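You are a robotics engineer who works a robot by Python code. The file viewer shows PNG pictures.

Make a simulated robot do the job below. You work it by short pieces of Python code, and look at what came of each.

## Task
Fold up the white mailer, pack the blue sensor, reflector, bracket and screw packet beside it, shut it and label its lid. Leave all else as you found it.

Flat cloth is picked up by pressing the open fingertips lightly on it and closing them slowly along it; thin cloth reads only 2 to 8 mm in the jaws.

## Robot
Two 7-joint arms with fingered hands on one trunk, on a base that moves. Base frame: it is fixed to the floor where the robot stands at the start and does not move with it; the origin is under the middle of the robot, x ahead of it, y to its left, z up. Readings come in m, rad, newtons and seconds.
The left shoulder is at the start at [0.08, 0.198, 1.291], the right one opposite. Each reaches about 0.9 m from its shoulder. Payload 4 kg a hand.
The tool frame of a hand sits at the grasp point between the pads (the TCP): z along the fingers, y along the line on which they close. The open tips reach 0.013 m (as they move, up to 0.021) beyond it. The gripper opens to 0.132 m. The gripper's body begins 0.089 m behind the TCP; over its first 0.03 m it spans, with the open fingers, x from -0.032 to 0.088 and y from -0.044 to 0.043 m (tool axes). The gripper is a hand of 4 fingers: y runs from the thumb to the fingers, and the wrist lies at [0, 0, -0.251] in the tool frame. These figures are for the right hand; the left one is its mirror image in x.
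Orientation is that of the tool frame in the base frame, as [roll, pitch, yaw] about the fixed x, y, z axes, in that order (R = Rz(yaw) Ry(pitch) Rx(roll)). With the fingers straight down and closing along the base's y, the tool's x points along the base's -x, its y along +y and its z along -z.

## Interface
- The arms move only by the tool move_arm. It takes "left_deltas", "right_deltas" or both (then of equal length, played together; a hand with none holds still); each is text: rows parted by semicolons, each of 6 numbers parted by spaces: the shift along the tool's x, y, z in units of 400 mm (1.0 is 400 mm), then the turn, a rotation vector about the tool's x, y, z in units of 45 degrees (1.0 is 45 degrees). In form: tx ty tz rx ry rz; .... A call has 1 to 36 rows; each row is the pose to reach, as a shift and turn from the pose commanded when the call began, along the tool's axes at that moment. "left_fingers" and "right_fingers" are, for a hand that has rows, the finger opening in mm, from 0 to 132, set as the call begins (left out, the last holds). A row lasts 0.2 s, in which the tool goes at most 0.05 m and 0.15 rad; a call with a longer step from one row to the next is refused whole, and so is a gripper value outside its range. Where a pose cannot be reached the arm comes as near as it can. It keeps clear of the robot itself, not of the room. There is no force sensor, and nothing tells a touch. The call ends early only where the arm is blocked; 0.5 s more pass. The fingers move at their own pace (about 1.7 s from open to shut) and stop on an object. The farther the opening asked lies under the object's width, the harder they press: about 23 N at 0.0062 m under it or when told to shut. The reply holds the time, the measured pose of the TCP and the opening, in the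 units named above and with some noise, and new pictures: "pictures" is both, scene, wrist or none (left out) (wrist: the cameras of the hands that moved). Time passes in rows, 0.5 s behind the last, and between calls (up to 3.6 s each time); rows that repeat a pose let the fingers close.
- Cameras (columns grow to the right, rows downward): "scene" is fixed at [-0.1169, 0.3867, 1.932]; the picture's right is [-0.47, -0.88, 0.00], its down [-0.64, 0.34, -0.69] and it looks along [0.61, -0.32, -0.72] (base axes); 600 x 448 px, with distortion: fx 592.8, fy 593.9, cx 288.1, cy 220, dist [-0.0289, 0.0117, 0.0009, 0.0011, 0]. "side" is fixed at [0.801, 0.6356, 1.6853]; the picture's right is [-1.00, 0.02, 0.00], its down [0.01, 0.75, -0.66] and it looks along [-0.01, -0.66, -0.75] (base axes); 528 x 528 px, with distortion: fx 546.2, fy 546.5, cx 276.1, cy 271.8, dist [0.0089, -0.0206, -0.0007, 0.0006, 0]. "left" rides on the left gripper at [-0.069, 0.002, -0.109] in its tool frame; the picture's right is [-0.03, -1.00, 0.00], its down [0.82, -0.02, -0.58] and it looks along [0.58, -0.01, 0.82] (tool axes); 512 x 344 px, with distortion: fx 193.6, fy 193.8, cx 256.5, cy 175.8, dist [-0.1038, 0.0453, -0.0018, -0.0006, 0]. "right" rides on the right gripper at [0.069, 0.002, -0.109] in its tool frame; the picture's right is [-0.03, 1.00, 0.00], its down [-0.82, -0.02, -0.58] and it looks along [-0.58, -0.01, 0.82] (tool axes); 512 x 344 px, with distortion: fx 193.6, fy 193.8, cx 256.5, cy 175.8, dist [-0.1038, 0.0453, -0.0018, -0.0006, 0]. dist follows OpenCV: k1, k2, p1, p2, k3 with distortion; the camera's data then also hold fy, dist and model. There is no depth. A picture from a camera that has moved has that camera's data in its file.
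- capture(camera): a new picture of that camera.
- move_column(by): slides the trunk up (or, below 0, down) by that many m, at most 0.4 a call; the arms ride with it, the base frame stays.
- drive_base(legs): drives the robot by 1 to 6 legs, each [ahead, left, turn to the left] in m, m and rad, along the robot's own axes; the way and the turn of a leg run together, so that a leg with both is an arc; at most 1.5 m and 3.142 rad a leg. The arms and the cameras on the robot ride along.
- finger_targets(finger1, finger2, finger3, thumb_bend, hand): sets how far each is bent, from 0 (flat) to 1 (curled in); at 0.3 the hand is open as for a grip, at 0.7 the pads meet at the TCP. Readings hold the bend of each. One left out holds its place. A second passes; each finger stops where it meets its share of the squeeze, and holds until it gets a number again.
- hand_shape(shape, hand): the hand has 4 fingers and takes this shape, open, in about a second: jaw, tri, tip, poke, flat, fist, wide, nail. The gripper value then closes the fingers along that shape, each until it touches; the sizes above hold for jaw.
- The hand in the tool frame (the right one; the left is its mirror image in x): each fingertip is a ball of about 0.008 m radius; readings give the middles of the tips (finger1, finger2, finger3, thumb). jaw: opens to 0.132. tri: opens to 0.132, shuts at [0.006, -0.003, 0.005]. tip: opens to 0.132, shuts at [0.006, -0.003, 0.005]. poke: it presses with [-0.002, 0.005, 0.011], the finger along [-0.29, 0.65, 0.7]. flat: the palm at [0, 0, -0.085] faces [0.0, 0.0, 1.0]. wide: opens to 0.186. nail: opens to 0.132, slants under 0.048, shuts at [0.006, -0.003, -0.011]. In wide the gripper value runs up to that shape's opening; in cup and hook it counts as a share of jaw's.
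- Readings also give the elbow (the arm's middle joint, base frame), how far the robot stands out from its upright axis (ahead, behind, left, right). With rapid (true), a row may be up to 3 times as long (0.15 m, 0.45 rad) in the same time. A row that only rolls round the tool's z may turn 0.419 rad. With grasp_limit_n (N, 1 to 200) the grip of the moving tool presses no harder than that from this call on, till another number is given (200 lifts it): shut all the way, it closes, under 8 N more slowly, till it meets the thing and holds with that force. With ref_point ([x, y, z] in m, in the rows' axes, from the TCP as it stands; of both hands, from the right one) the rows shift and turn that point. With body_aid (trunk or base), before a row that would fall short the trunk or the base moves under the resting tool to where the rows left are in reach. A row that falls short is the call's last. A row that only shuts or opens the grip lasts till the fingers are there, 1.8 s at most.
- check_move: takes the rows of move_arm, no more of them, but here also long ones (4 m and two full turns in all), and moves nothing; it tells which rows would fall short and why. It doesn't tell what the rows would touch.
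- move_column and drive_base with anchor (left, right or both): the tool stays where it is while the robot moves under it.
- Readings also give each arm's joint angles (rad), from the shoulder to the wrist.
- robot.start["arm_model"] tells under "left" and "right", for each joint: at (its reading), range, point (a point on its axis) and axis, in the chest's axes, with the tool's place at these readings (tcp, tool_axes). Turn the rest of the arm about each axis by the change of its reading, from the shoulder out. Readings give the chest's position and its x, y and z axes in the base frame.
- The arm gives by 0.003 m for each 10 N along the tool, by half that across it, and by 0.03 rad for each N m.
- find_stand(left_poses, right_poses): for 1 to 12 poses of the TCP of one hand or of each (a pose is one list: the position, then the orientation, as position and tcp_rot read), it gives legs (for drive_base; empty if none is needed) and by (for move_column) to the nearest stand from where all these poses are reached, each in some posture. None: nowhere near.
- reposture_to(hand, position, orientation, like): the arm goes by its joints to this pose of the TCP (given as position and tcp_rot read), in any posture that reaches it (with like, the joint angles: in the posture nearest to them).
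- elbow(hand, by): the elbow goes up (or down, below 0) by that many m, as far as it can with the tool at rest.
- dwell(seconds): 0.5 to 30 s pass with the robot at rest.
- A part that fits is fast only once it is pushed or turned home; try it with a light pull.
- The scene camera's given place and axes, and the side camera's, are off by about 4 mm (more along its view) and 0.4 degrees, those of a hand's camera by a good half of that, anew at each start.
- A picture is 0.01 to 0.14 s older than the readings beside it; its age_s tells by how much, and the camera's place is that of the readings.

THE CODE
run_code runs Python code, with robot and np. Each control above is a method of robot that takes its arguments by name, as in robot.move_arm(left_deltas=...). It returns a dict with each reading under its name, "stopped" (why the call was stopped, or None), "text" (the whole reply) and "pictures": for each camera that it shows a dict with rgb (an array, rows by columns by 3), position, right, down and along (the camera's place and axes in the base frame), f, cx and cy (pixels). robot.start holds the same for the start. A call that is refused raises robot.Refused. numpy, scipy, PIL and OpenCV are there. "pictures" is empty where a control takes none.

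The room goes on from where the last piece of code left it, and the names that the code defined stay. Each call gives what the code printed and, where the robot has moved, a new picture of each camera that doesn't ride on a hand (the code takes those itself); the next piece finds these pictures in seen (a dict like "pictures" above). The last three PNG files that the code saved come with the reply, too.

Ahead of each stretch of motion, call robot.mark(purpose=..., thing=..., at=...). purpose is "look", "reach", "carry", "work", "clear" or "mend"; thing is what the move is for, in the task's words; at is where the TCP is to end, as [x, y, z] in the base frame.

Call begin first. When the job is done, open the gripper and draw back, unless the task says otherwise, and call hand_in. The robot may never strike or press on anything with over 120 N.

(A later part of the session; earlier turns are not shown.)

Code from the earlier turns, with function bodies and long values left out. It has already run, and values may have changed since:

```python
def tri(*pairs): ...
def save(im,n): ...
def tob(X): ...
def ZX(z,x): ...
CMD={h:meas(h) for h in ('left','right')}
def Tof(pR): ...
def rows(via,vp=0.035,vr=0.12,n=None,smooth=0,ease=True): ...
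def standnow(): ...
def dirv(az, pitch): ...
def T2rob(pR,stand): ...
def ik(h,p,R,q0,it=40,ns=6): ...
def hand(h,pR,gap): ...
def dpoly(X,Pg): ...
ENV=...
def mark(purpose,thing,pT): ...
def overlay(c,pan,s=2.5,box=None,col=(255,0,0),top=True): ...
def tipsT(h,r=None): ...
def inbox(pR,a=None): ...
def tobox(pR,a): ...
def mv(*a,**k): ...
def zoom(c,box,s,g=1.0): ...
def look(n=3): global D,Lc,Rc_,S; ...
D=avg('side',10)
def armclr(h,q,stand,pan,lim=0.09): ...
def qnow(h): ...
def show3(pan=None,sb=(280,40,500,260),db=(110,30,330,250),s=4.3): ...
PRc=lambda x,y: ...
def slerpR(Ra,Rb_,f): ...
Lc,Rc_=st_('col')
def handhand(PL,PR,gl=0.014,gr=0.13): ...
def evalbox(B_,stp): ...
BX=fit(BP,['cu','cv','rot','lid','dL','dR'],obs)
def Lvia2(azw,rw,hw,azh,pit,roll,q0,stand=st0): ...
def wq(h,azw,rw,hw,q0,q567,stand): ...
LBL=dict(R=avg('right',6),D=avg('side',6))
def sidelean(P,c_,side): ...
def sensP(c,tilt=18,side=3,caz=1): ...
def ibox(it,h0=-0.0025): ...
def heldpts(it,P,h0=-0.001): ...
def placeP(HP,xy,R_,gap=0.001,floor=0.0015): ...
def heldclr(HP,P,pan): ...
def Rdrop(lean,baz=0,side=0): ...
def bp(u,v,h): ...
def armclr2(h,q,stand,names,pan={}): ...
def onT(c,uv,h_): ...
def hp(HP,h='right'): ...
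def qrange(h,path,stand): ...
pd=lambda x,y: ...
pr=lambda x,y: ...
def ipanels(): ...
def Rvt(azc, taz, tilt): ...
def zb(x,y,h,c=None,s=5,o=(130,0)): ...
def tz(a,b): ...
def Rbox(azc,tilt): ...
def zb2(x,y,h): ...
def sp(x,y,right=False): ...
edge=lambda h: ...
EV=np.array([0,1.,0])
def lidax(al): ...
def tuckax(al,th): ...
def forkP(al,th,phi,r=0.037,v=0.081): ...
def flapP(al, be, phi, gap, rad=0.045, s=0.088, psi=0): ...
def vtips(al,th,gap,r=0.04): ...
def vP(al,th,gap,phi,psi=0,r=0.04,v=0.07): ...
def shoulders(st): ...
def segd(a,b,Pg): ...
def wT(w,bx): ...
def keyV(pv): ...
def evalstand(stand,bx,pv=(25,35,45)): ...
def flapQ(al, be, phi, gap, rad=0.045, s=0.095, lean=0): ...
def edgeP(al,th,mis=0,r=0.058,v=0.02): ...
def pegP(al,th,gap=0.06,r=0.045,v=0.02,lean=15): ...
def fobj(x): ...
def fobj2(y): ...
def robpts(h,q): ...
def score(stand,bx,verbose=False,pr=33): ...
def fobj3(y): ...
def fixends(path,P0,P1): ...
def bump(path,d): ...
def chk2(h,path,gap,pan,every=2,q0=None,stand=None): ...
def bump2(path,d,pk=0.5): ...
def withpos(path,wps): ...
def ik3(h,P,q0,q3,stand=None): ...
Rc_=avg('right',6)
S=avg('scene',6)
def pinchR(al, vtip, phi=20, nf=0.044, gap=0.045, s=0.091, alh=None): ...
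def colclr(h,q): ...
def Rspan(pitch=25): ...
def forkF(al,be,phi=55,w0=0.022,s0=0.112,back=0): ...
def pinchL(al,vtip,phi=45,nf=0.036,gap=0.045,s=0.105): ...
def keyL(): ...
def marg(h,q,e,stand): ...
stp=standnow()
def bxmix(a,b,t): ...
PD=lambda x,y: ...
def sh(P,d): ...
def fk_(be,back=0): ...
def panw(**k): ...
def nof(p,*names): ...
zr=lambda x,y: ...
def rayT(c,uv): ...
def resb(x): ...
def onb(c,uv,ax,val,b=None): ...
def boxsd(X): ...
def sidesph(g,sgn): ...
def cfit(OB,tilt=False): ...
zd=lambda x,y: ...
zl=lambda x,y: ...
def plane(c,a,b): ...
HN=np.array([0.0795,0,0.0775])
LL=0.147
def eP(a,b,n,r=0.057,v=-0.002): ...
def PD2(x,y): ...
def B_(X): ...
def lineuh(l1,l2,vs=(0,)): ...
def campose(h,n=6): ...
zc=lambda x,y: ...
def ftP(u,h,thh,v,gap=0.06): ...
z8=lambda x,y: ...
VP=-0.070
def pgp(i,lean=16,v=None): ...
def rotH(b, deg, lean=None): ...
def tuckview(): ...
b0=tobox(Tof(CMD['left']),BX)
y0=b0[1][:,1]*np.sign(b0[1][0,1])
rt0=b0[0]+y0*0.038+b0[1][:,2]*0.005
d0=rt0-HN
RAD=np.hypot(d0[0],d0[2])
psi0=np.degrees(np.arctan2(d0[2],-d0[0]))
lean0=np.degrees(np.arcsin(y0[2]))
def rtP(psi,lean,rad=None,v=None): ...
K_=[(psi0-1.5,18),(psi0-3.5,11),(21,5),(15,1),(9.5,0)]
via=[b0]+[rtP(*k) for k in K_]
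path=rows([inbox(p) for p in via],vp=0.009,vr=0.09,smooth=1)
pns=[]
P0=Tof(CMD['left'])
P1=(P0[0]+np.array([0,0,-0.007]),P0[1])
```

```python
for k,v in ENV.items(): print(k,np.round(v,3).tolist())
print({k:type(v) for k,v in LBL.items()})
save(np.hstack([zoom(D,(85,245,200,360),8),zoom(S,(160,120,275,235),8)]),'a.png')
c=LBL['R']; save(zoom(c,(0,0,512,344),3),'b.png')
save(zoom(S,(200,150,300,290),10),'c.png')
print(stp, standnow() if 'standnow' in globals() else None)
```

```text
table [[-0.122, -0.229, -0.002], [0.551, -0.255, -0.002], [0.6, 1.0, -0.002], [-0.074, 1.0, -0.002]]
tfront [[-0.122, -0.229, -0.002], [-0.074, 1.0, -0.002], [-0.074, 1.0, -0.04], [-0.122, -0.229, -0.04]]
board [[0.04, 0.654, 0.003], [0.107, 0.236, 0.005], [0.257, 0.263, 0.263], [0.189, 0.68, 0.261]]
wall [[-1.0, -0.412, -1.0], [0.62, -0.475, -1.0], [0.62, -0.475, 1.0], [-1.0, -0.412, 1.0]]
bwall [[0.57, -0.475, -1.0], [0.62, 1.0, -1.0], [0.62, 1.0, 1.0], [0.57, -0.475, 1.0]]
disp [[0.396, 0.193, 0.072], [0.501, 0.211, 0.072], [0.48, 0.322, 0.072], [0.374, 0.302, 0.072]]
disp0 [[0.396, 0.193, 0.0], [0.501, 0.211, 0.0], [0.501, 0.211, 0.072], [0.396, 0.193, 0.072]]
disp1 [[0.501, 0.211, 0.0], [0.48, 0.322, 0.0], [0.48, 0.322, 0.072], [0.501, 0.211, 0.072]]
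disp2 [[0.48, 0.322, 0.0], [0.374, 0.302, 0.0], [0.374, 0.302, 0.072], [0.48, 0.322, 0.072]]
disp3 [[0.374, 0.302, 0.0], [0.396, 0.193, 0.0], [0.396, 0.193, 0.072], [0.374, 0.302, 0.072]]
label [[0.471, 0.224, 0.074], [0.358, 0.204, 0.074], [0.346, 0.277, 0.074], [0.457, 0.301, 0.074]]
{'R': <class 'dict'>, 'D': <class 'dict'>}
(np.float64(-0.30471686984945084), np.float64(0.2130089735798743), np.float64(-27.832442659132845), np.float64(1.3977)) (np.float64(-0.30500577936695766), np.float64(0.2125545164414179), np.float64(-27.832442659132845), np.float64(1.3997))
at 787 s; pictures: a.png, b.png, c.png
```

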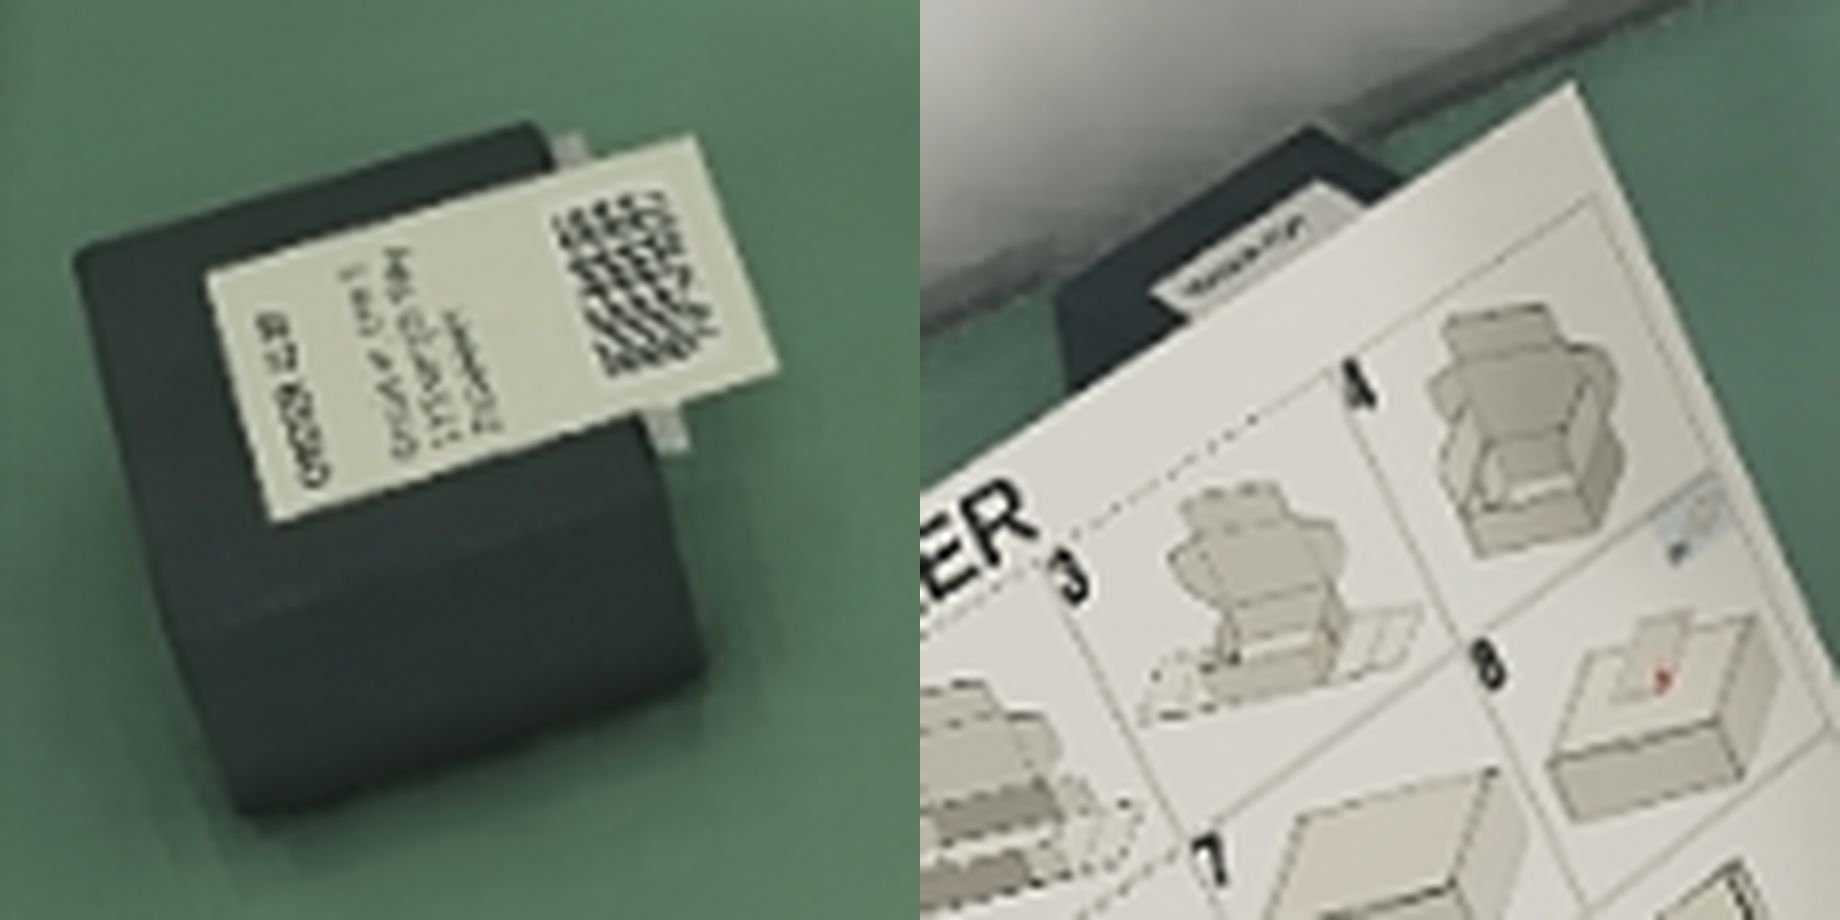

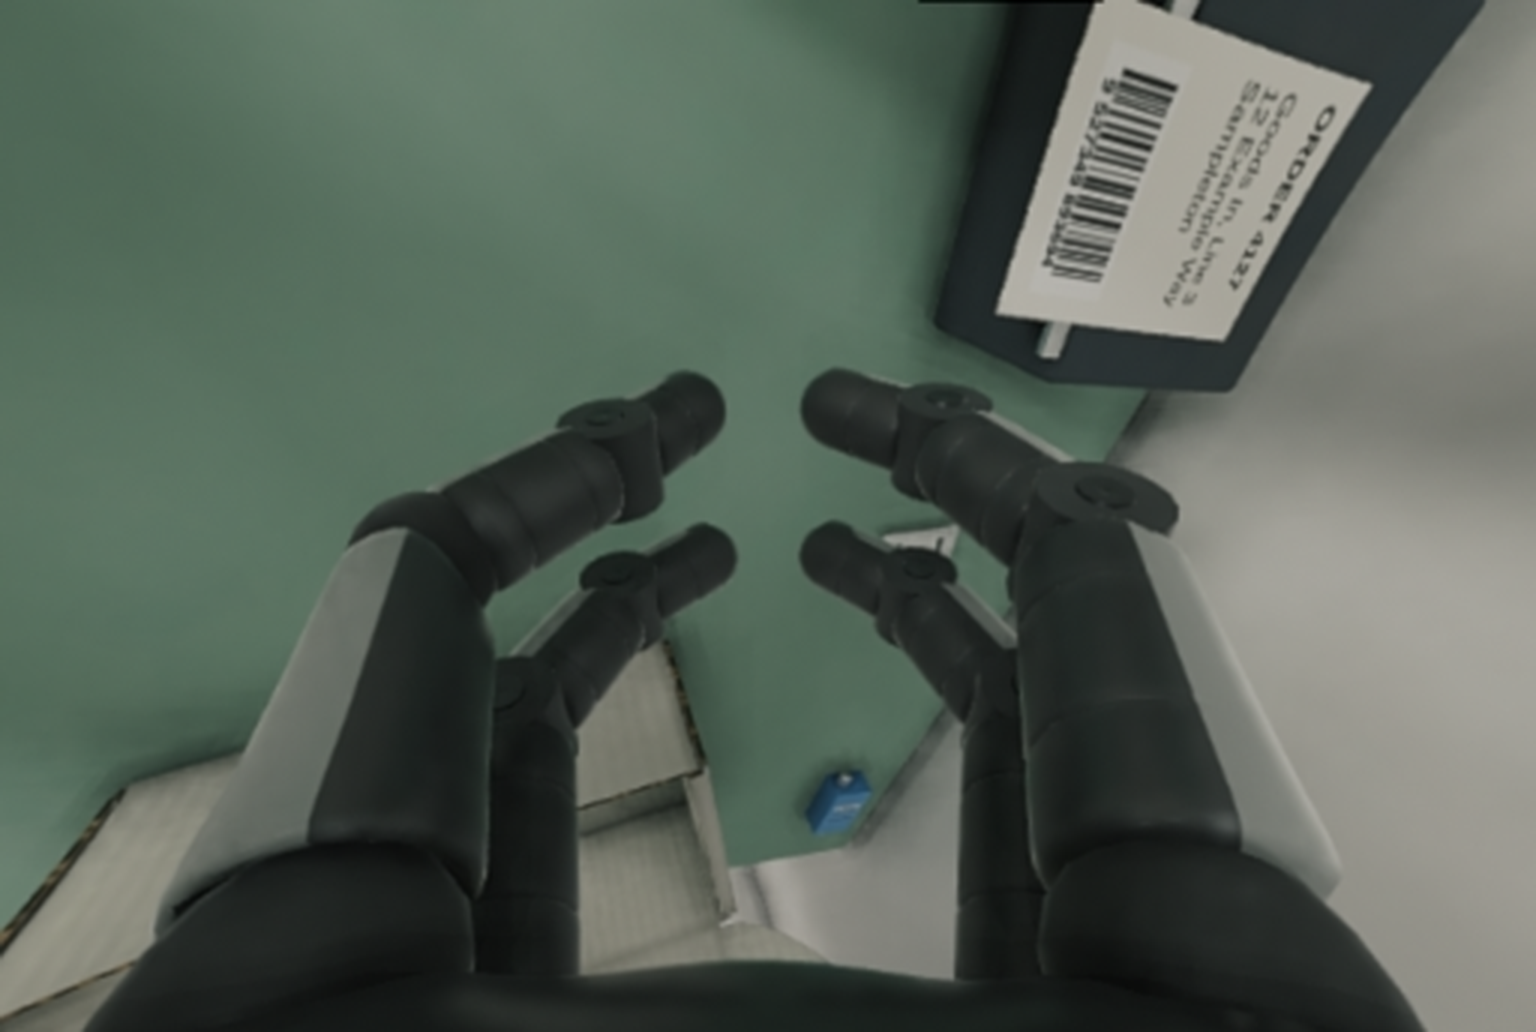

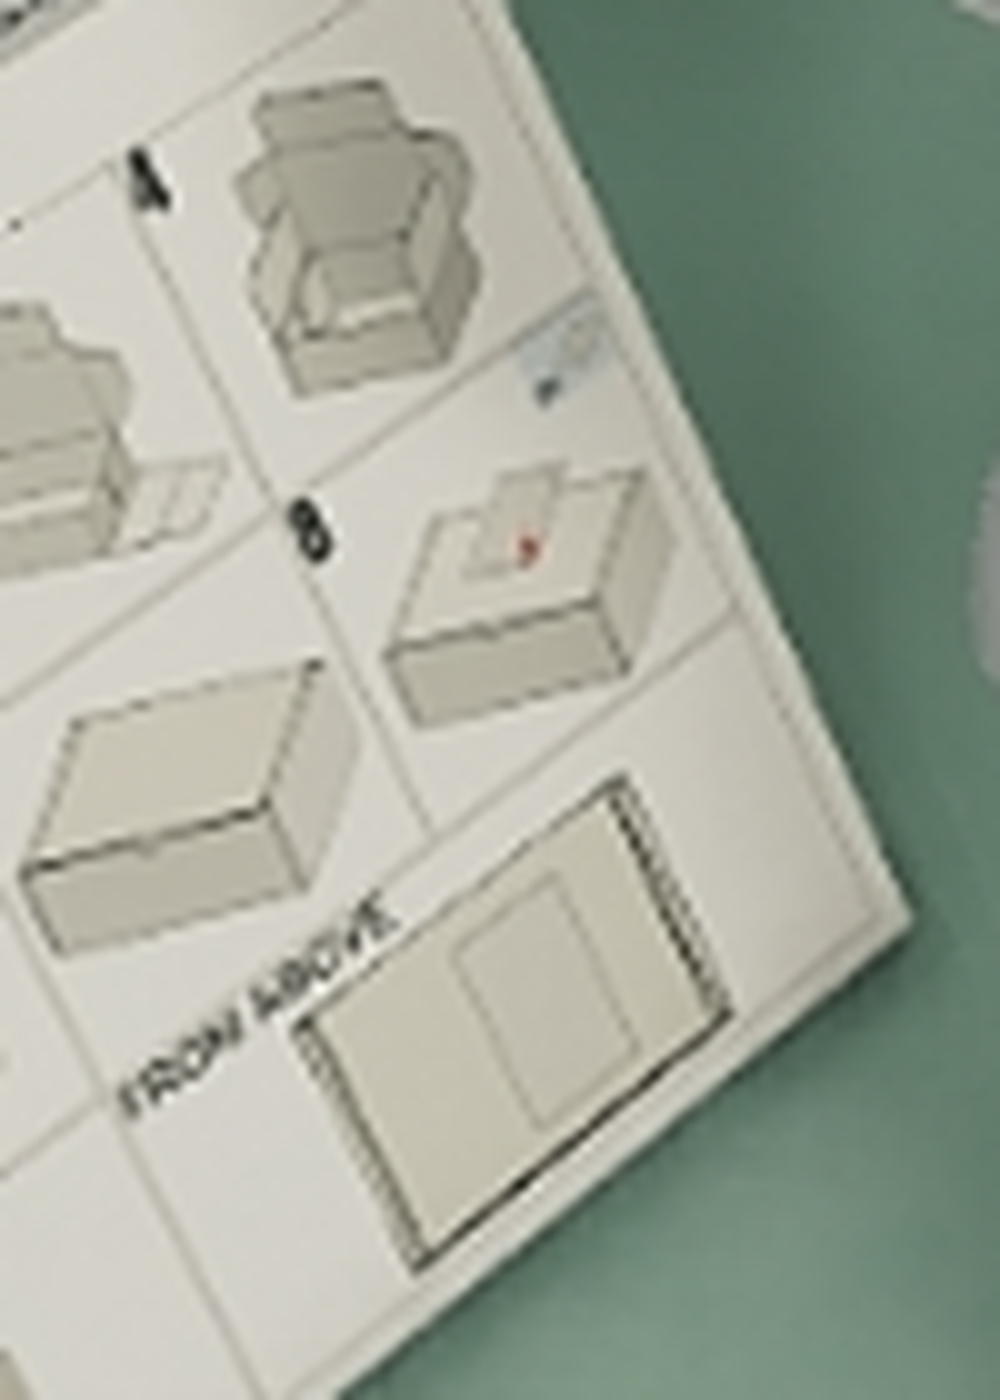

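```python
zdl=lambda x,y:(85+(x+0.5)/8-0.5,245+(y+0.5)/8-0.5); zr3=lambda x,y:((x+0.5)/3-0.5,(y+0.5)/3-0.5)
cR=LBL['R']
for nm,a,b in [('frontR',zdl(696,135),zr3(997,315)),('backR',zdl(206,271),zr3(1223,341)),('backL',zdl(272,524),zr3(1371,85)),('barR',zdl(582,133),zr3(1038,348))]:
    X,res=tri((D,a),(cR,b)); print(nm,tob(X).round(4),np.round(res,4))
for a in [zdl(696,135),zdl(781,371),zdl(272,524),zdl(206,271),zdl(582,133),zdl(692,447)]: print(onT(D,a,0.075))
```

```text
frontR [0.3592 0.2039 0.0753] [0.0012 0.0012]
backR [0.4712 0.2246 0.0773] [0.0014 0.0014]
backL [0.4581 0.3007 0.0771] [0.0012 0.0012]
barR [0.3846 0.1982 0.0743] [0.0001 0.0001]
[0.3585 0.2049 0.075 ]
[0.3457 0.2801 0.075 ]
[0.4576 0.3003 0.075 ]
[0.471  0.2241 0.075 ]
[0.3845 0.1989 0.075 ]
[0.3669 0.2976 0.075 ]
at 787 s; pictures: none, as the robot has not moved
```

```python
LF=np.array([0.3522,0.242,0.0757]); LAX=10.0; EA=dirv(LAX,0); EL=dirv(LAX+90,0)
ENV['foot']=np.array([[0.107,0.236,0.003],[0.305,0.268,0.003],[0.238,0.686,0.003],[0.04,0.654,0.003]])
def labP(az,pitch,d=0.013,o=0.0,side=1,h='left'):
    # side=+1: camera on the left
    sx=-side if h=='left' else side
    R_=ZX(dirv(az,pitch),sx*dirv(az+90,0)); return LF+EA*d+EL*o-R_[:,2]*0.005,R_
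envs={k:v for k,v in ENV.items()}
def clr_b(h,P,gap,names=('board',)):
    X,r_,k=hand(h,P,gap); return round(float(min((dpoly(X,ENV[n])-r_).min() for n in names)),3)
q0=qnow('left'); stp=standnow()
for side in (1,-1):
  for pitch in (10,20):
    for az in (18,24,30,36):
        P=labP(az,pitch,o=-0.010,side=side)
        q=q0.copy()
        for Pm in rows([Tof(CMD['left']),P],n=12): q,e=ik('left',*T2rob(Pm,stp),q)
        print(side,pitch,az,marg('left',q,e,stp)[1],clr_b('left',P,0.03),clr_b('left',P,0.03,('table',)))
```

```text
1 10 18 e0.000 [-0.1, -0.1, 0.3, 1.2, -1.2, -1.1, -1.1] d0.54 col0.17 {'table': 0.123, 'board': 0.097} 0.027 0.036
1 10 24 e0.000 [-0.2, -0.0, 0.3, 1.1, -1.2, -1.2, -1.1] d0.56 col0.18 {'table': 0.123, 'board': 0.111} 0.043 0.036
1 10 30 e0.000 [-0.2, 0.0, 0.3, 1.0, -1.1, -1.4, -1.0] d0.57 col0.19 {'table': 0.123, 'board': 0.121} 0.042 0.036
1 10 36 e0.000 [-0.2, 0.1, 0.3, 0.9, -1.0, -1.6, -0.9] d0.59 col0.21 {'table': 0.123} 0.046 0.036
1 20 18 e0.000 [-0.1, -0.2, 0.4, 1.3, -0.9, -1.1, -1.4] d0.51 col0.16 {'board': 0.104} 0.028 0.044
1 20 24 e0.000 [-0.2, -0.1, 0.4, 1.2, -0.9, -1.2, -1.3] d0.53 col0.17 {'board': 0.116} 0.038 0.044
1 20 30 e0.000 [-0.2, -0.0, 0.4, 1.1, -0.8, -1.4, -1.2] d0.54 col0.18 {'board': 0.126} 0.037 0.044
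1 20 36 e0.000 [-0.2, 0.1, 0.3, 1.0, -0.8, -1.5, -1.1] d0.56 col0.20 {} 0.04 0.044
-1 10 18 e0.078 [-0.2, 0.9, -0.4, 0.1, -1.6, -1.6, -3.0] d0.63 col0.31 {'table': 0.023, 'board': 0.089, 'foot': 0.1} 0.027 0.036
-1 10 24 e0.075 [-0.2, 0.9, -0.4, 0.1, -1.5, -1.7, -3.0] d0.63 col0.31 {'table': 0.032, 'board': 0.107, 'foot': 0.119} 0.048 0.036
-1 10 30 e0.072 [-0.2, 0.9, -0.4, 0.1, -1.3, -1.7, -3.0] d0.63 col0.31 {'table': 0.042, 'board': 0.123} 0.068 0.036
-1 10 36 e0.071 [-0.3, 1.0, -0.4, 0.1, -1.2, -1.8, -3.0] d0.63 col0.31 {'table': 0.054} 0.081 0.036
-1 20 18 e0.111 [-0.2, 0.9, -0.4, 0.1, -1.6, -1.5, -3.0] d0.63 col0.31 {'table': 0.025, 'board': 0.089, 'foot': 0.102} 0.028 0.044
-1 20 24 e0.108 [-0.2, 0.9, -0.4, 0.1, -1.5, -1.6, -3.0] d0.63 col0.31 {'table': 0.035, 'board': 0.108, 'foot': 0.123} 0.046 0.044
-1 20 30 e0.230 [-0.5, 0.7, -0.4, 1.1, 0.0, -2.8, -3.0] d0.61 col0.27 {} 0.063 0.044
-1 20 36 e0.210 [-0.4, 0.7, -0.4, 1.1, 0.1, -2.8, -3.0] d0.61 col0.28 {} 0.075 0.044
at 787 s; pictures: none, as the robot has not moved
```

```python
P0=Tof(CMD['left']); PRE=labP(23,17,d=0.004,o=-0.075)
P1=(P0[0]+np.array([0.004,0.004,0.035]),slerpR(P0[1],PRE[1],0.04))
mark('clear','white mailer: lid',P1[0])
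r=mv(L=rows([P0,(P0[0]+[0,0,0.012],P0[1]),P1],n=3),lf=36)
look(4); show3(None,db=(170,30,390,250)); save(zoom(D,(220,90,360,225),8),'c.png')
```

```text
TEXT ["left joints allow a turn about the tool's z of: [1.571, -4.887]"]
rows 3 clock 788.4
left T [-0.0031 -0.0945  0.1252] err mm [-0.6  1.9 -0.6] deg [ 0.1 -0.2 -0.2] open 0.0341 q [-0.808, 0.024, 0.913, 0.972, 0.867, -2.419, -1.59]
at 788 s; pictures: scene, side, a.png, b.png, c.png
```

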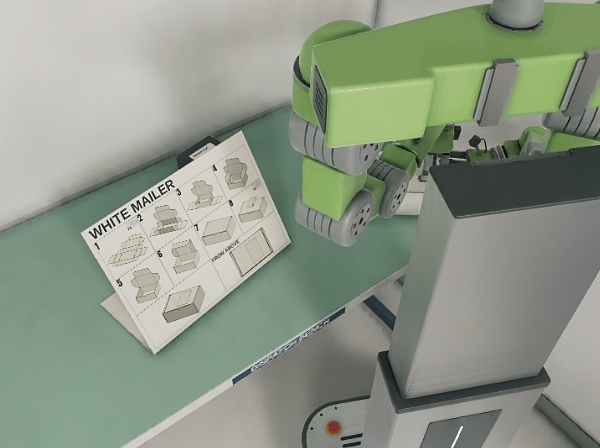

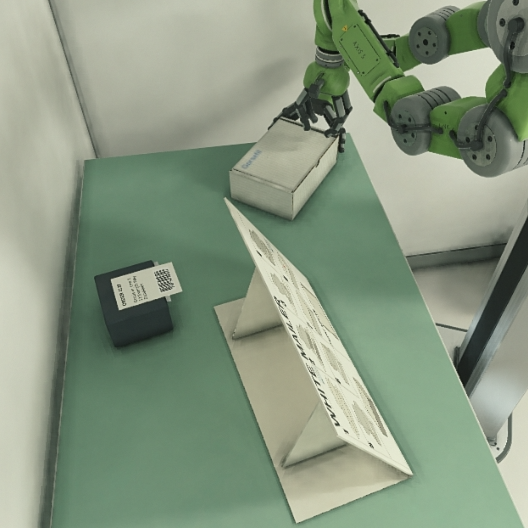

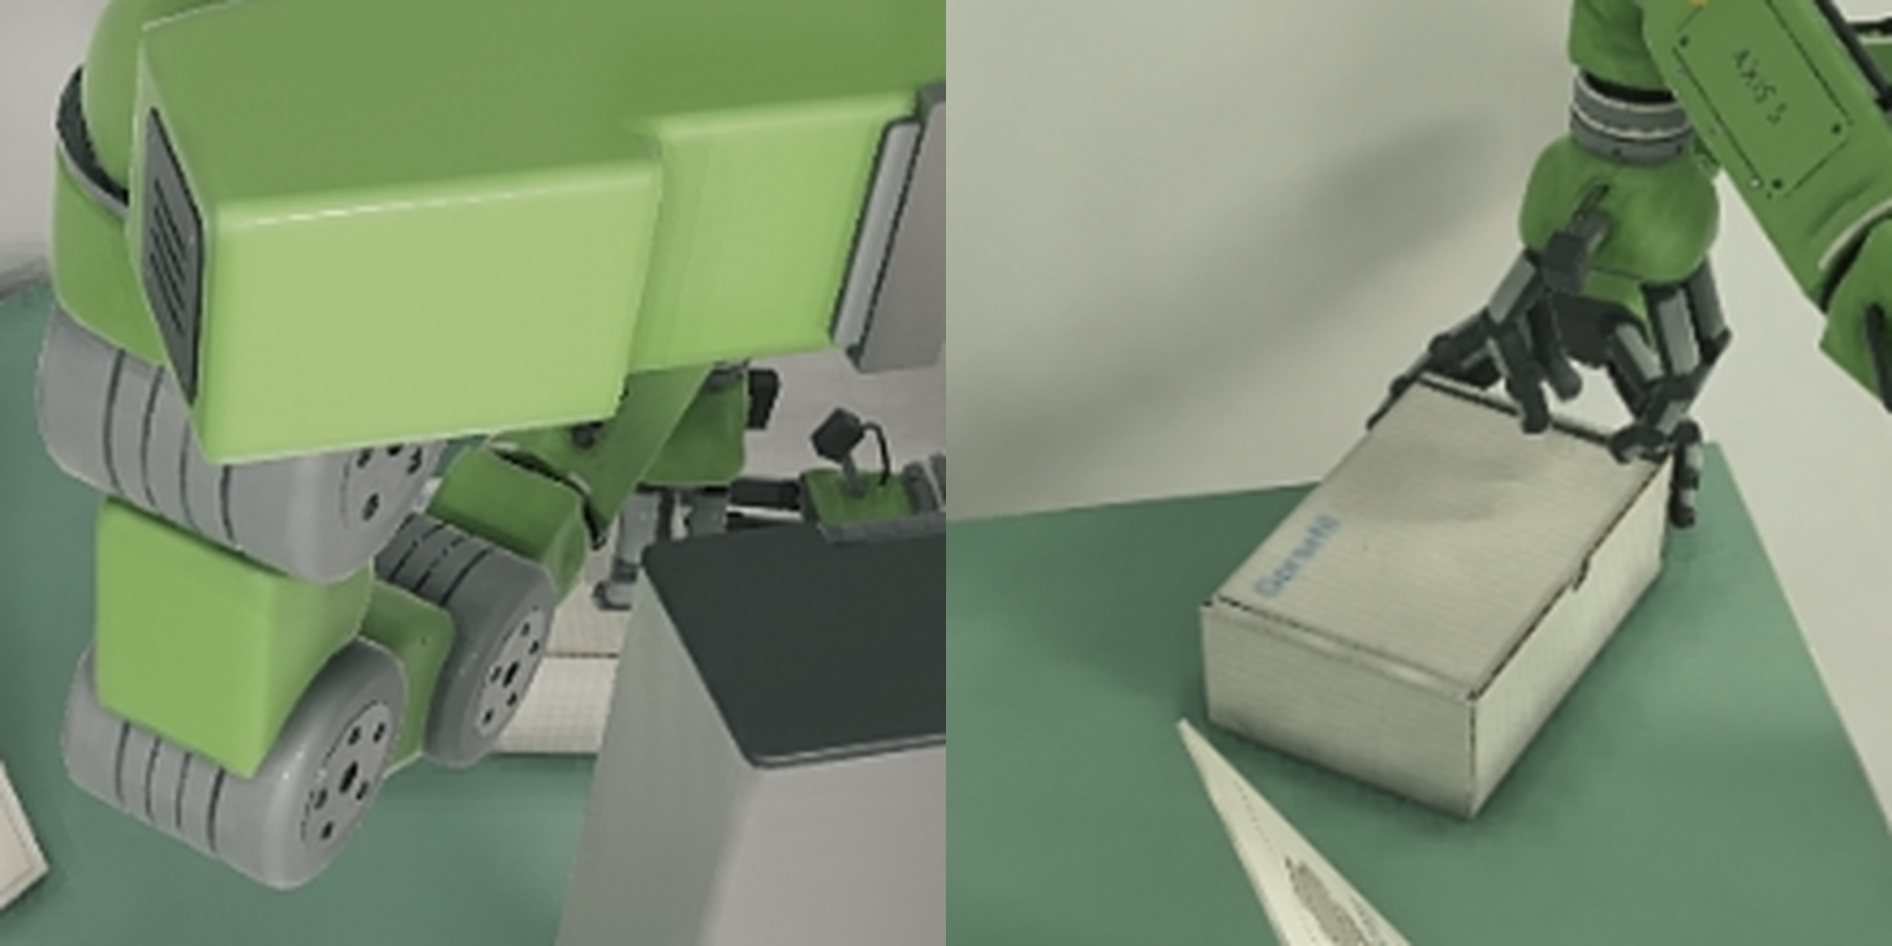

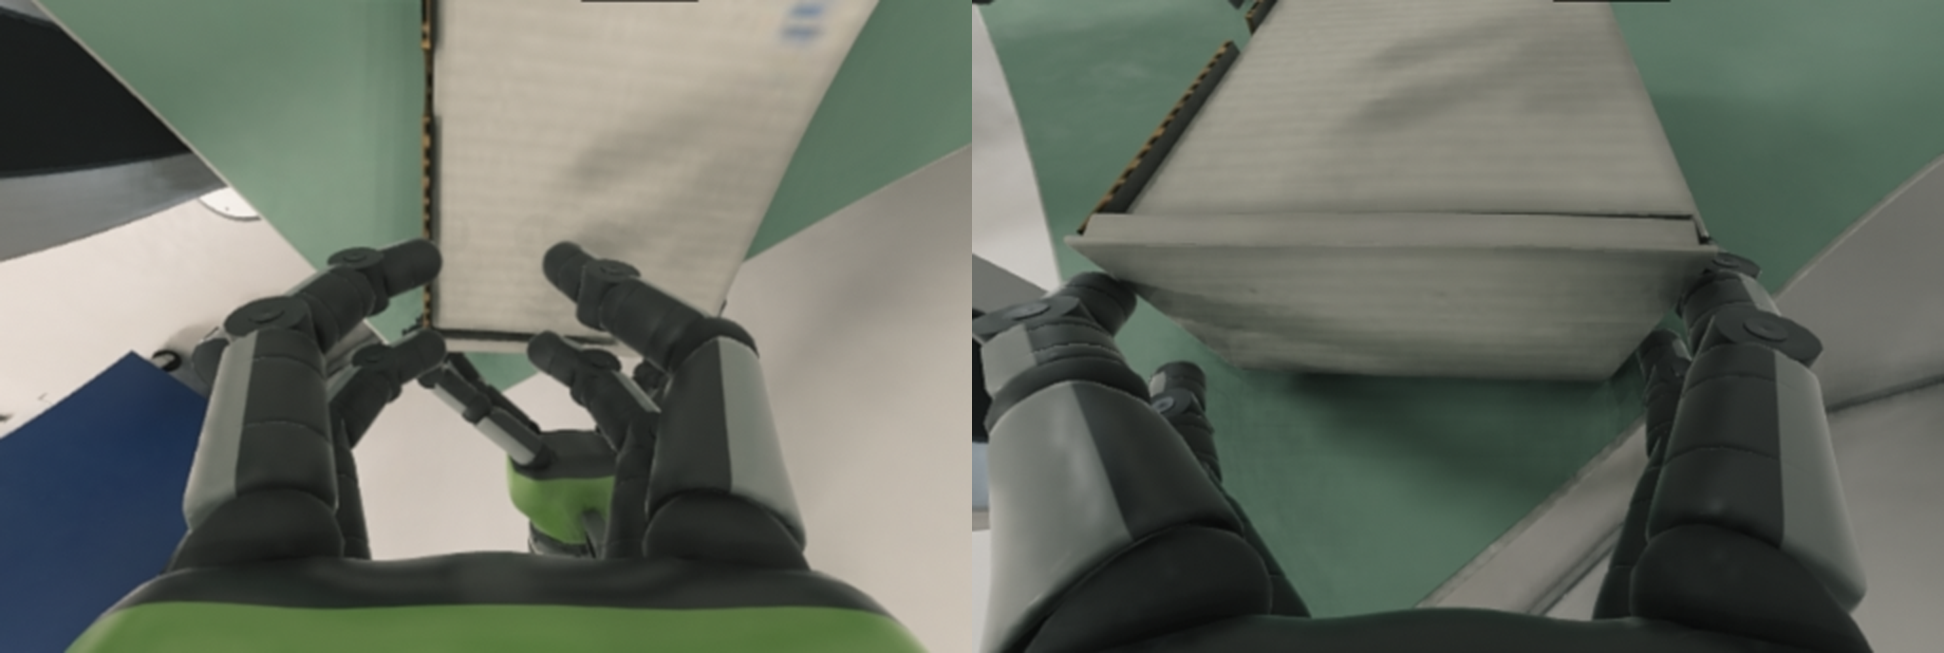

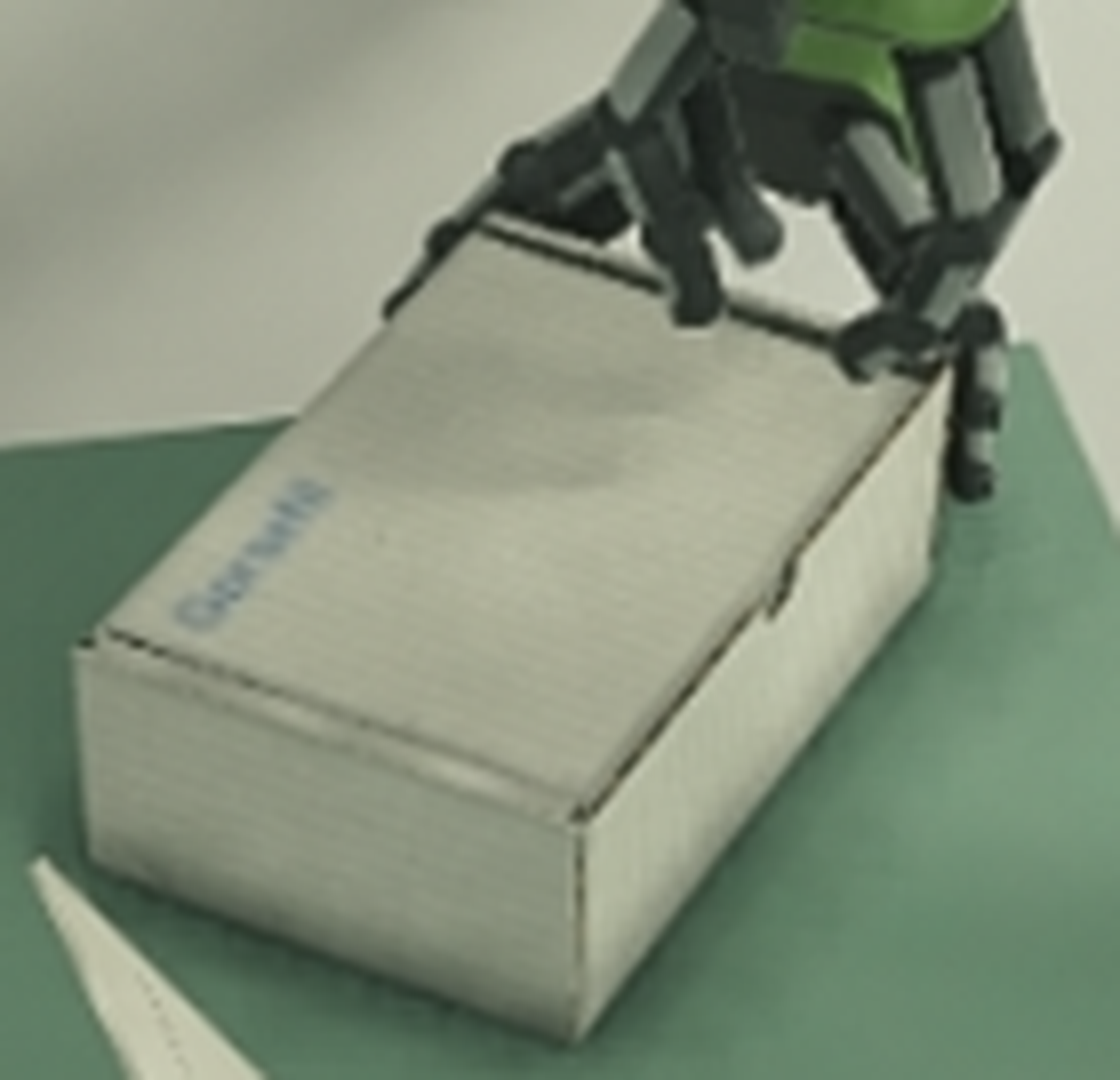

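```python
zc8=lambda x,y:(220+(x+0.5)/8-0.5,90+(y+0.5)/8-0.5)
OB=[(D,zc8(75,650),(1,1,1)),(D,zc8(581,823),(-1,1,1)),(D,zc8(577,1043),(-1,1,0)),(D,zc8(92,860),(1,1,0)),(D,zc8(932,575),(-1,-1,0)),
    (Rc_,PRc(1066,239),(-1,-1,1)),(Rc_,PRc(1718,248),(1,-1,1))]
x=cfit(OB); BX.update(cu=x[0],cv=x[1],rot=x[2],lid=93,tuck=89,dL=93,dR=93)
P0=Tof(CMD['left'])
via=[P0,(np.array([0.07,-0.07,0.175]),slerpR(P0[1],PRE[1],0.25)),(np.array([0.20,0.0,0.175]),slerpR(P0[1],PRE[1],0.62)),(np.array([0.335,0.085,0.105]),slerpR(P0[1],PRE[1],0.93)),PRE]
path=rows(via,vp=0.042,vr=0.125,smooth=2); print(len(path),PRE[0])
qs=chk2('left',path,0.036,panw(),every=1)
fin=rows([PRE,labP(23,17,d=0.006,o=-0.03),labP(23,17,d=0.013,o=-0.008)],n=5)
qs2=chk2('left',fin,0.036,panw(),every=1,q0=qs[-1])
for p in fin: print(clr_b('left',p,0.036),clr_b('left',p,0.036,('disp','disp0','disp3')),clr_b('left',p,0.036,('label',)))
```

```text
[  0.0777  -0.0755 -40.0683] 1.83
16 [0.3648 0.167  0.0772]
0 [ 0.009 -0.092  0.134] e0.000 [-0.8, 0.0, 0.9, 1.0, 0.8, -2.4, -1.6] d0.49 col0.19 {} (0.039, 'F/tip') {}
1 [ 0.031 -0.084  0.149] e0.000 [-0.8, -0.0, 1.0, 1.0, 0.7, -2.4, -1.5] d0.47 col0.19 {} (0.052, 'lid/tip') {}
2 [ 0.054 -0.076  0.164] e0.000 [-0.8, -0.0, 1.0, 1.1, 0.6, -2.4, -1.5] d0.46 col0.18 {} (0.065, 'lid/tip') {}
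3 [ 0.078 -0.066  0.175] e0.000 [-0.8, -0.1, 1.0, 1.1, 0.5, -2.4, -1.5] d0.46 col0.18 {} (0.072, 'lid/tip') {}
4 [ 0.106 -0.051  0.175] e0.000 [-0.8, -0.1, 0.9, 1.2, 0.4, -2.3, -1.5] d0.45 col0.18 {} (0.07, 'lid/tip') {}
5 [ 0.133 -0.036  0.175] e0.000 [-0.8, -0.1, 0.9, 1.2, 0.2, -2.3, -1.5] d0.45 col0.18 {} (0.067, 'lid/tip') {}
6 [ 0.161 -0.021  0.175] e0.000 [-0.7, -0.1, 0.8, 1.3, 0.1, -2.2, -1.5] d0.45 col0.18 {} (0.065, 'lid/tip') {}
7 [ 0.188 -0.006  0.175] e0.000 [-0.7, -0.1, 0.7, 1.3, -0.1, -2.1, -1.5] d0.46 col0.18 {} (0.062, 'iL/tip') {}
8 [0.218 0.012 0.165] e0.000 [-0.7, -0.1, 0.7, 1.3, -0.2, -2.0, -1.5] d0.47 col0.18 {} (0.054, 'oL/tip') {}
9 [0.25  0.032 0.149] e0.000 [-0.6, -0.0, 0.6, 1.3, -0.4, -1.8, -1.5] d0.49 col0.18 {} (0.049, 'oL/fing') {}
10 [0.282 0.052 0.133] e0.000 [-0.5, -0.0, 0.5, 1.2, -0.5, -1.7, -1.4] d0.51 col0.19 {} (0.051, 'oL/fing') {}
11 [0.314 0.071 0.116] e0.000 [-0.5, 0.1, 0.4, 1.1, -0.6, -1.6, -1.3] d0.54 col0.19 {} (0.052, 'oL/palm') {}
12 [0.339 0.097 0.101] e0.000 [-0.4, 0.1, 0.4, 1.0, -0.8, -1.5, -1.2] d0.56 col0.20 {} (0.045, 'oL/wrist') {}
13 [0.353 0.134 0.088] e0.000 [-0.4, 0.1, 0.4, 1.0, -0.9, -1.4, -1.2] d0.56 col0.20 {} (0.038, 'oL/wrist') {}
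14 [0.361 0.156 0.081] e0.000 [-0.3, 0.1, 0.3, 1.0, -0.9, -1.4, -1.2] d0.56 col0.19 {} (0.03, 'label/tip') {'lid': 0.089, 'eFL': 0.088, 'dL': 0.089, 'oL': 0.083, 'iL': 0.085}
15 [0.365 0.167 0.077] e0.000 [-0.3, 0.0, 0.3, 1.0, -0.9, -1.3, -1.1] d0.56 col0.19 {} (0.023, 'label/tip') {'F': 0.089, 'lid': 0.089, 'eFL': 0.086, 'dL': 0.089, 'oL': 0.081, 'iL': 0.085}
0 [0.363 0.177 0.077] e0.000 [-0.3, 0.0, 0.4, 1.0, -0.9, -1.3, -1.2] d0.56 col0.19 {} (0.018, 'label/tip') {'eFL': 0.089, 'oL': 0.084, 'iL': 0.088}
1 [0.361 0.197 0.077] e0.000 [-0.2, -0.1, 0.4, 1.1, -1.0, -1.3, -1.2] d0.55 col0.18 {} (0.015, 'label/tip') {}
2 [0.36  0.217 0.077] e0.000 [-0.2, -0.1, 0.4, 1.1, -1.0, -1.3, -1.2] d0.54 col0.17 {'board': 0.126} (0.015, 'label/tip') {}
3 [0.361 0.229 0.077] e0.000 [-0.2, -0.1, 0.4, 1.1, -1.0, -1.2, -1.2] d0.53 col0.17 {'board': 0.116} (0.015, 'label/tip') {}
4 [0.362 0.235 0.077] e0.000 [-0.2, -0.1, 0.4, 1.1, -1.0, -1.2, -1.3] d0.53 col0.17 {'board': 0.112} (0.015, 'label/tip') {}
0.057 0.031 0.018
0.044 0.026 0.015
0.037 0.022 0.015
0.038 0.018 0.015
0.04 0.016 0.015
at 788 s; pictures: none, as the robot has not moved
```

```python
PRE=labP(23,18,d=0.003,o=-0.022)
via=[P0,(np.array([0.07,-0.07,0.175]),slerpR(P0[1],PRE[1],0.25)),(np.array([0.20,0.0,0.175]),slerpR(P0[1],PRE[1],0.60)),(np.array([0.335,0.095,0.105]),slerpR(P0[1],PRE[1],0.88)),labP(23,21,d=0.002,o=-0.075),PRE]
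path=rows(via,vp=0.040,vr=0.125,smooth=2); print(len(path),PRE[0])
qs=chk2('left',path,0.036,panw(),every=1)
print([clr_b('left',p,0.036) for p in path[-5:]])
ok=min(min(armclr('left',q,stp,panw(),0.2).values(),default=1) for q in qs); print(ok)
if ok>0.088:
    mark('reach','label',PRE[0]); r=mv(L=path)
    look(4); save(np.hstack([zoom(Lc,(0,0,512,344),2.2),zoom(D,(85,225,235,375),5.05)[:756]]),'a.png')
```

```text
17 [0.3546 0.219  0.0772]
0 [ 0.009 -0.092  0.134] e0.000 [-0.8, 0.0, 0.9, 1.0, 0.8, -2.4, -1.6] d0.49 col0.19 {} (0.04, 'F/tip') {}
1 [ 0.032 -0.084  0.149] e0.000 [-0.8, -0.0, 1.0, 1.0, 0.7, -2.4, -1.5] d0.47 col0.19 {} (0.053, 'lid/tip') {}
2 [ 0.055 -0.075  0.165] e0.000 [-0.8, -0.0, 1.0, 1.1, 0.6, -2.4, -1.5] d0.46 col0.18 {} (0.065, 'lid/tip') {}
3 [ 0.081 -0.064  0.175] e0.000 [-0.8, -0.1, 1.0, 1.1, 0.5, -2.4, -1.5] d0.46 col0.18 {} (0.072, 'lid/tip') {}
4 [ 0.111 -0.048  0.175] e0.000 [-0.8, -0.1, 0.9, 1.2, 0.4, -2.3, -1.5] d0.45 col0.18 {} (0.07, 'lid/tip') {}
5 [ 0.14  -0.032  0.175] e0.000 [-0.7, -0.1, 0.8, 1.2, 0.2, -2.2, -1.5] d0.45 col0.18 {} (0.067, 'lid/tip') {}
6 [ 0.17  -0.016  0.175] e0.000 [-0.7, -0.1, 0.8, 1.3, 0.1, -2.2, -1.6] d0.45 col0.18 {} (0.065, 'lid/tip') {}
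7 [0.2   0.    0.174] e0.000 [-0.7, -0.1, 0.7, 1.3, -0.1, -2.1, -1.6] d0.46 col0.18 {} (0.061, 'iL/tip') {}
8 [0.23  0.021 0.159] e0.000 [-0.6, -0.1, 0.7, 1.3, -0.2, -1.9, -1.6] d0.47 col0.18 {} (0.054, 'oL/fing') {}
9 [0.26  0.042 0.144] e0.000 [-0.6, -0.1, 0.6, 1.3, -0.3, -1.8, -1.5] d0.48 col0.18 {} (0.053, 'oL/fing') {}
10 [0.29  0.063 0.128] e0.000 [-0.5, -0.0, 0.5, 1.2, -0.5, -1.7, -1.5] d0.50 col0.18 {} (0.061, 'oL/fing') {}
11 [0.32  0.084 0.113] e0.000 [-0.4, 0.0, 0.5, 1.2, -0.6, -1.6, -1.4] d0.52 col0.19 {} (0.063, 'oL/palm') {}
12 [0.342 0.112 0.098] e0.000 [-0.4, 0.0, 0.4, 1.1, -0.7, -1.5, -1.4] d0.54 col0.19 {} (0.06, 'oL/wrist') {}
13 [0.355 0.147 0.085] e0.000 [-0.3, 0.0, 0.4, 1.1, -0.8, -1.4, -1.3] d0.55 col0.19 {} (0.038, 'label/tip') {}
14 [0.36  0.184 0.077] e0.000 [-0.3, -0.0, 0.4, 1.1, -0.9, -1.3, -1.2] d0.54 col0.18 {} (0.016, 'label/tip') {}
15 [0.356 0.207 0.077] e0.000 [-0.2, -0.1, 0.4, 1.2, -0.9, -1.3, -1.2] d0.54 col0.17 {} (0.016, 'label/tip') {}
16 [0.355 0.219 0.077] e0.000 [-0.2, -0.1, 0.4, 1.2, -0.9, -1.3, -1.2] d0.53 col0.17 {'board': 0.127} (0.015, 'label/tip') {}
[0.09, 0.069, 0.049, 0.036, 0.032]
0.099
TEXT ["left joints allow a turn about the tool's z of: [1.745, -4.189]"]
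rows 17 clock 792.3
left T [0.3557 0.2218 0.0791] err mm [1.1 2.8 1.9] deg [ 0.1 -0.  -0. ] open 0.0352 q [-0.188, -0.141, 0.421, 1.169, -0.934, -1.253, -1.257]
at 792 s; pictures: scene, side, a.png
```

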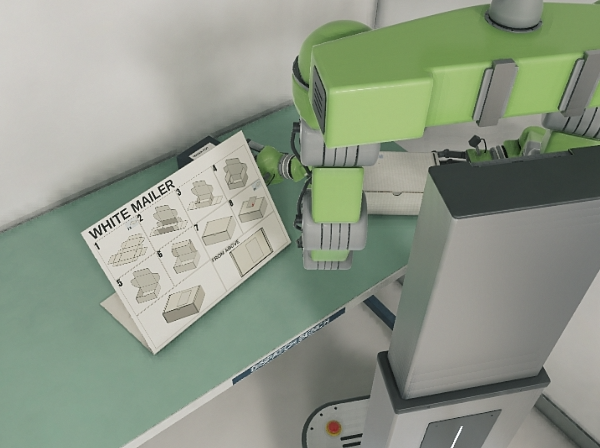

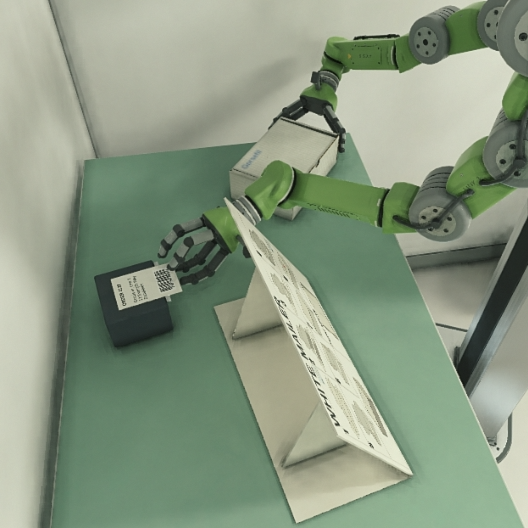

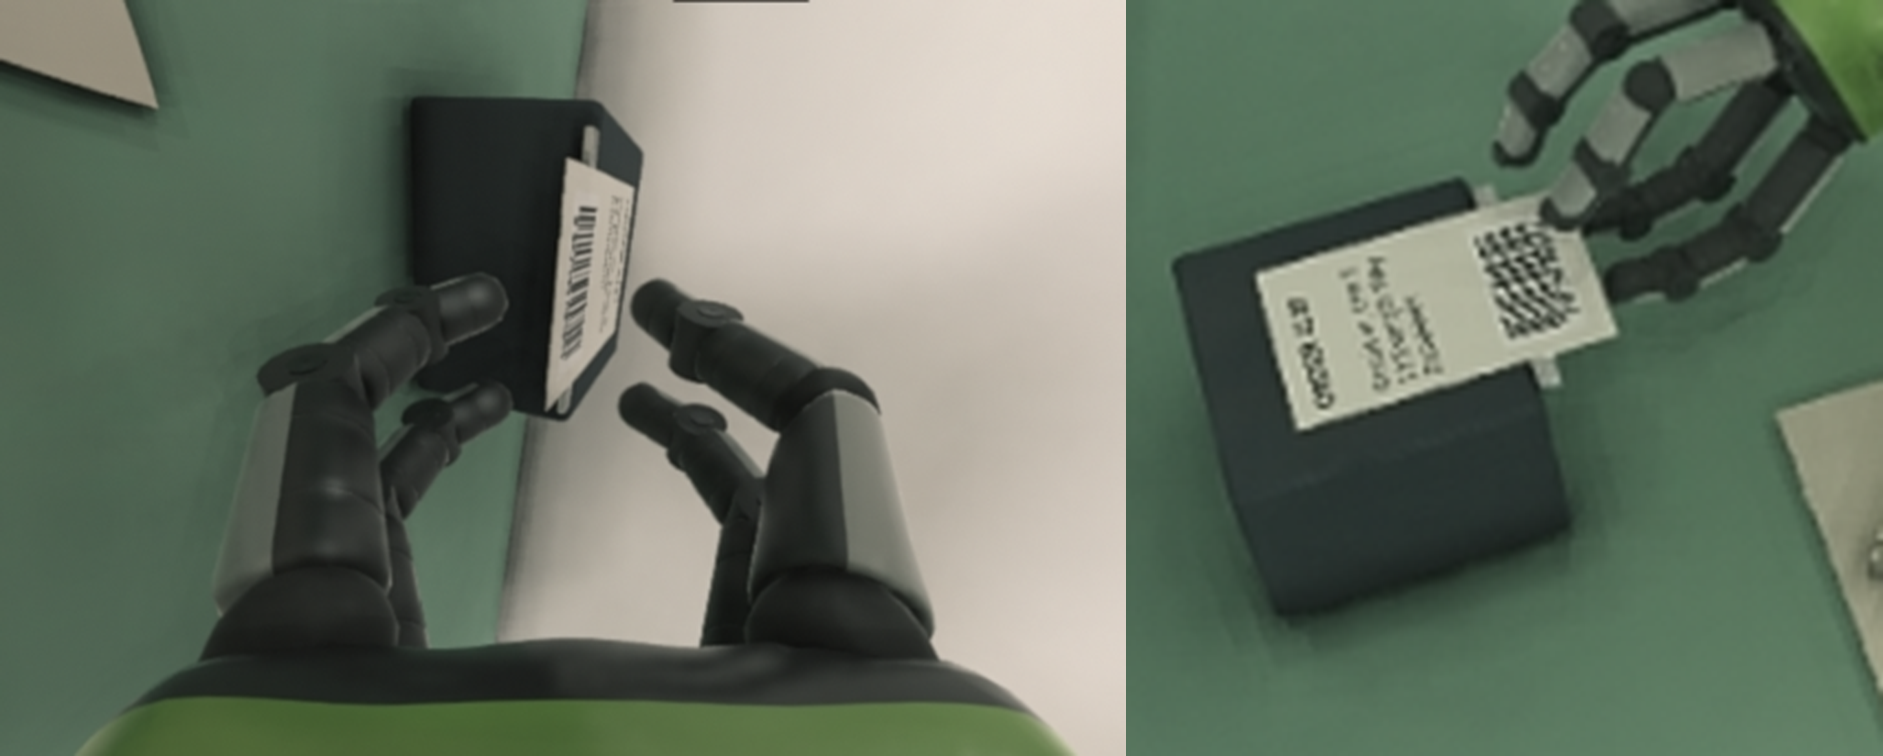

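```python
save(np.hstack([zoom(Lc,(220,40,320,200),9),overlay(Lc,{'l':np.array([[0.3587,0.2045,0.0757],[0.3457,0.2795,0.0757],[0.4578,0.3004,0.0765],[0.471,0.2243,0.0765]])},9,(220,40,320,200))]),'a.png')
print([np.round([(t-LF)@EA,(t-LF)@EL,t[2]-LF[2]],4) for t in tipsT('left')])
```

```text
[array([-0.0066, -0.0036, -0.0225]), array([ 0.001 , -0.0386, -0.0229]), array([ 0.0166, -0.0355,  0.0263]), array([0.008 , 0.0002, 0.0266])]
at 792 s; pictures: a.png
```

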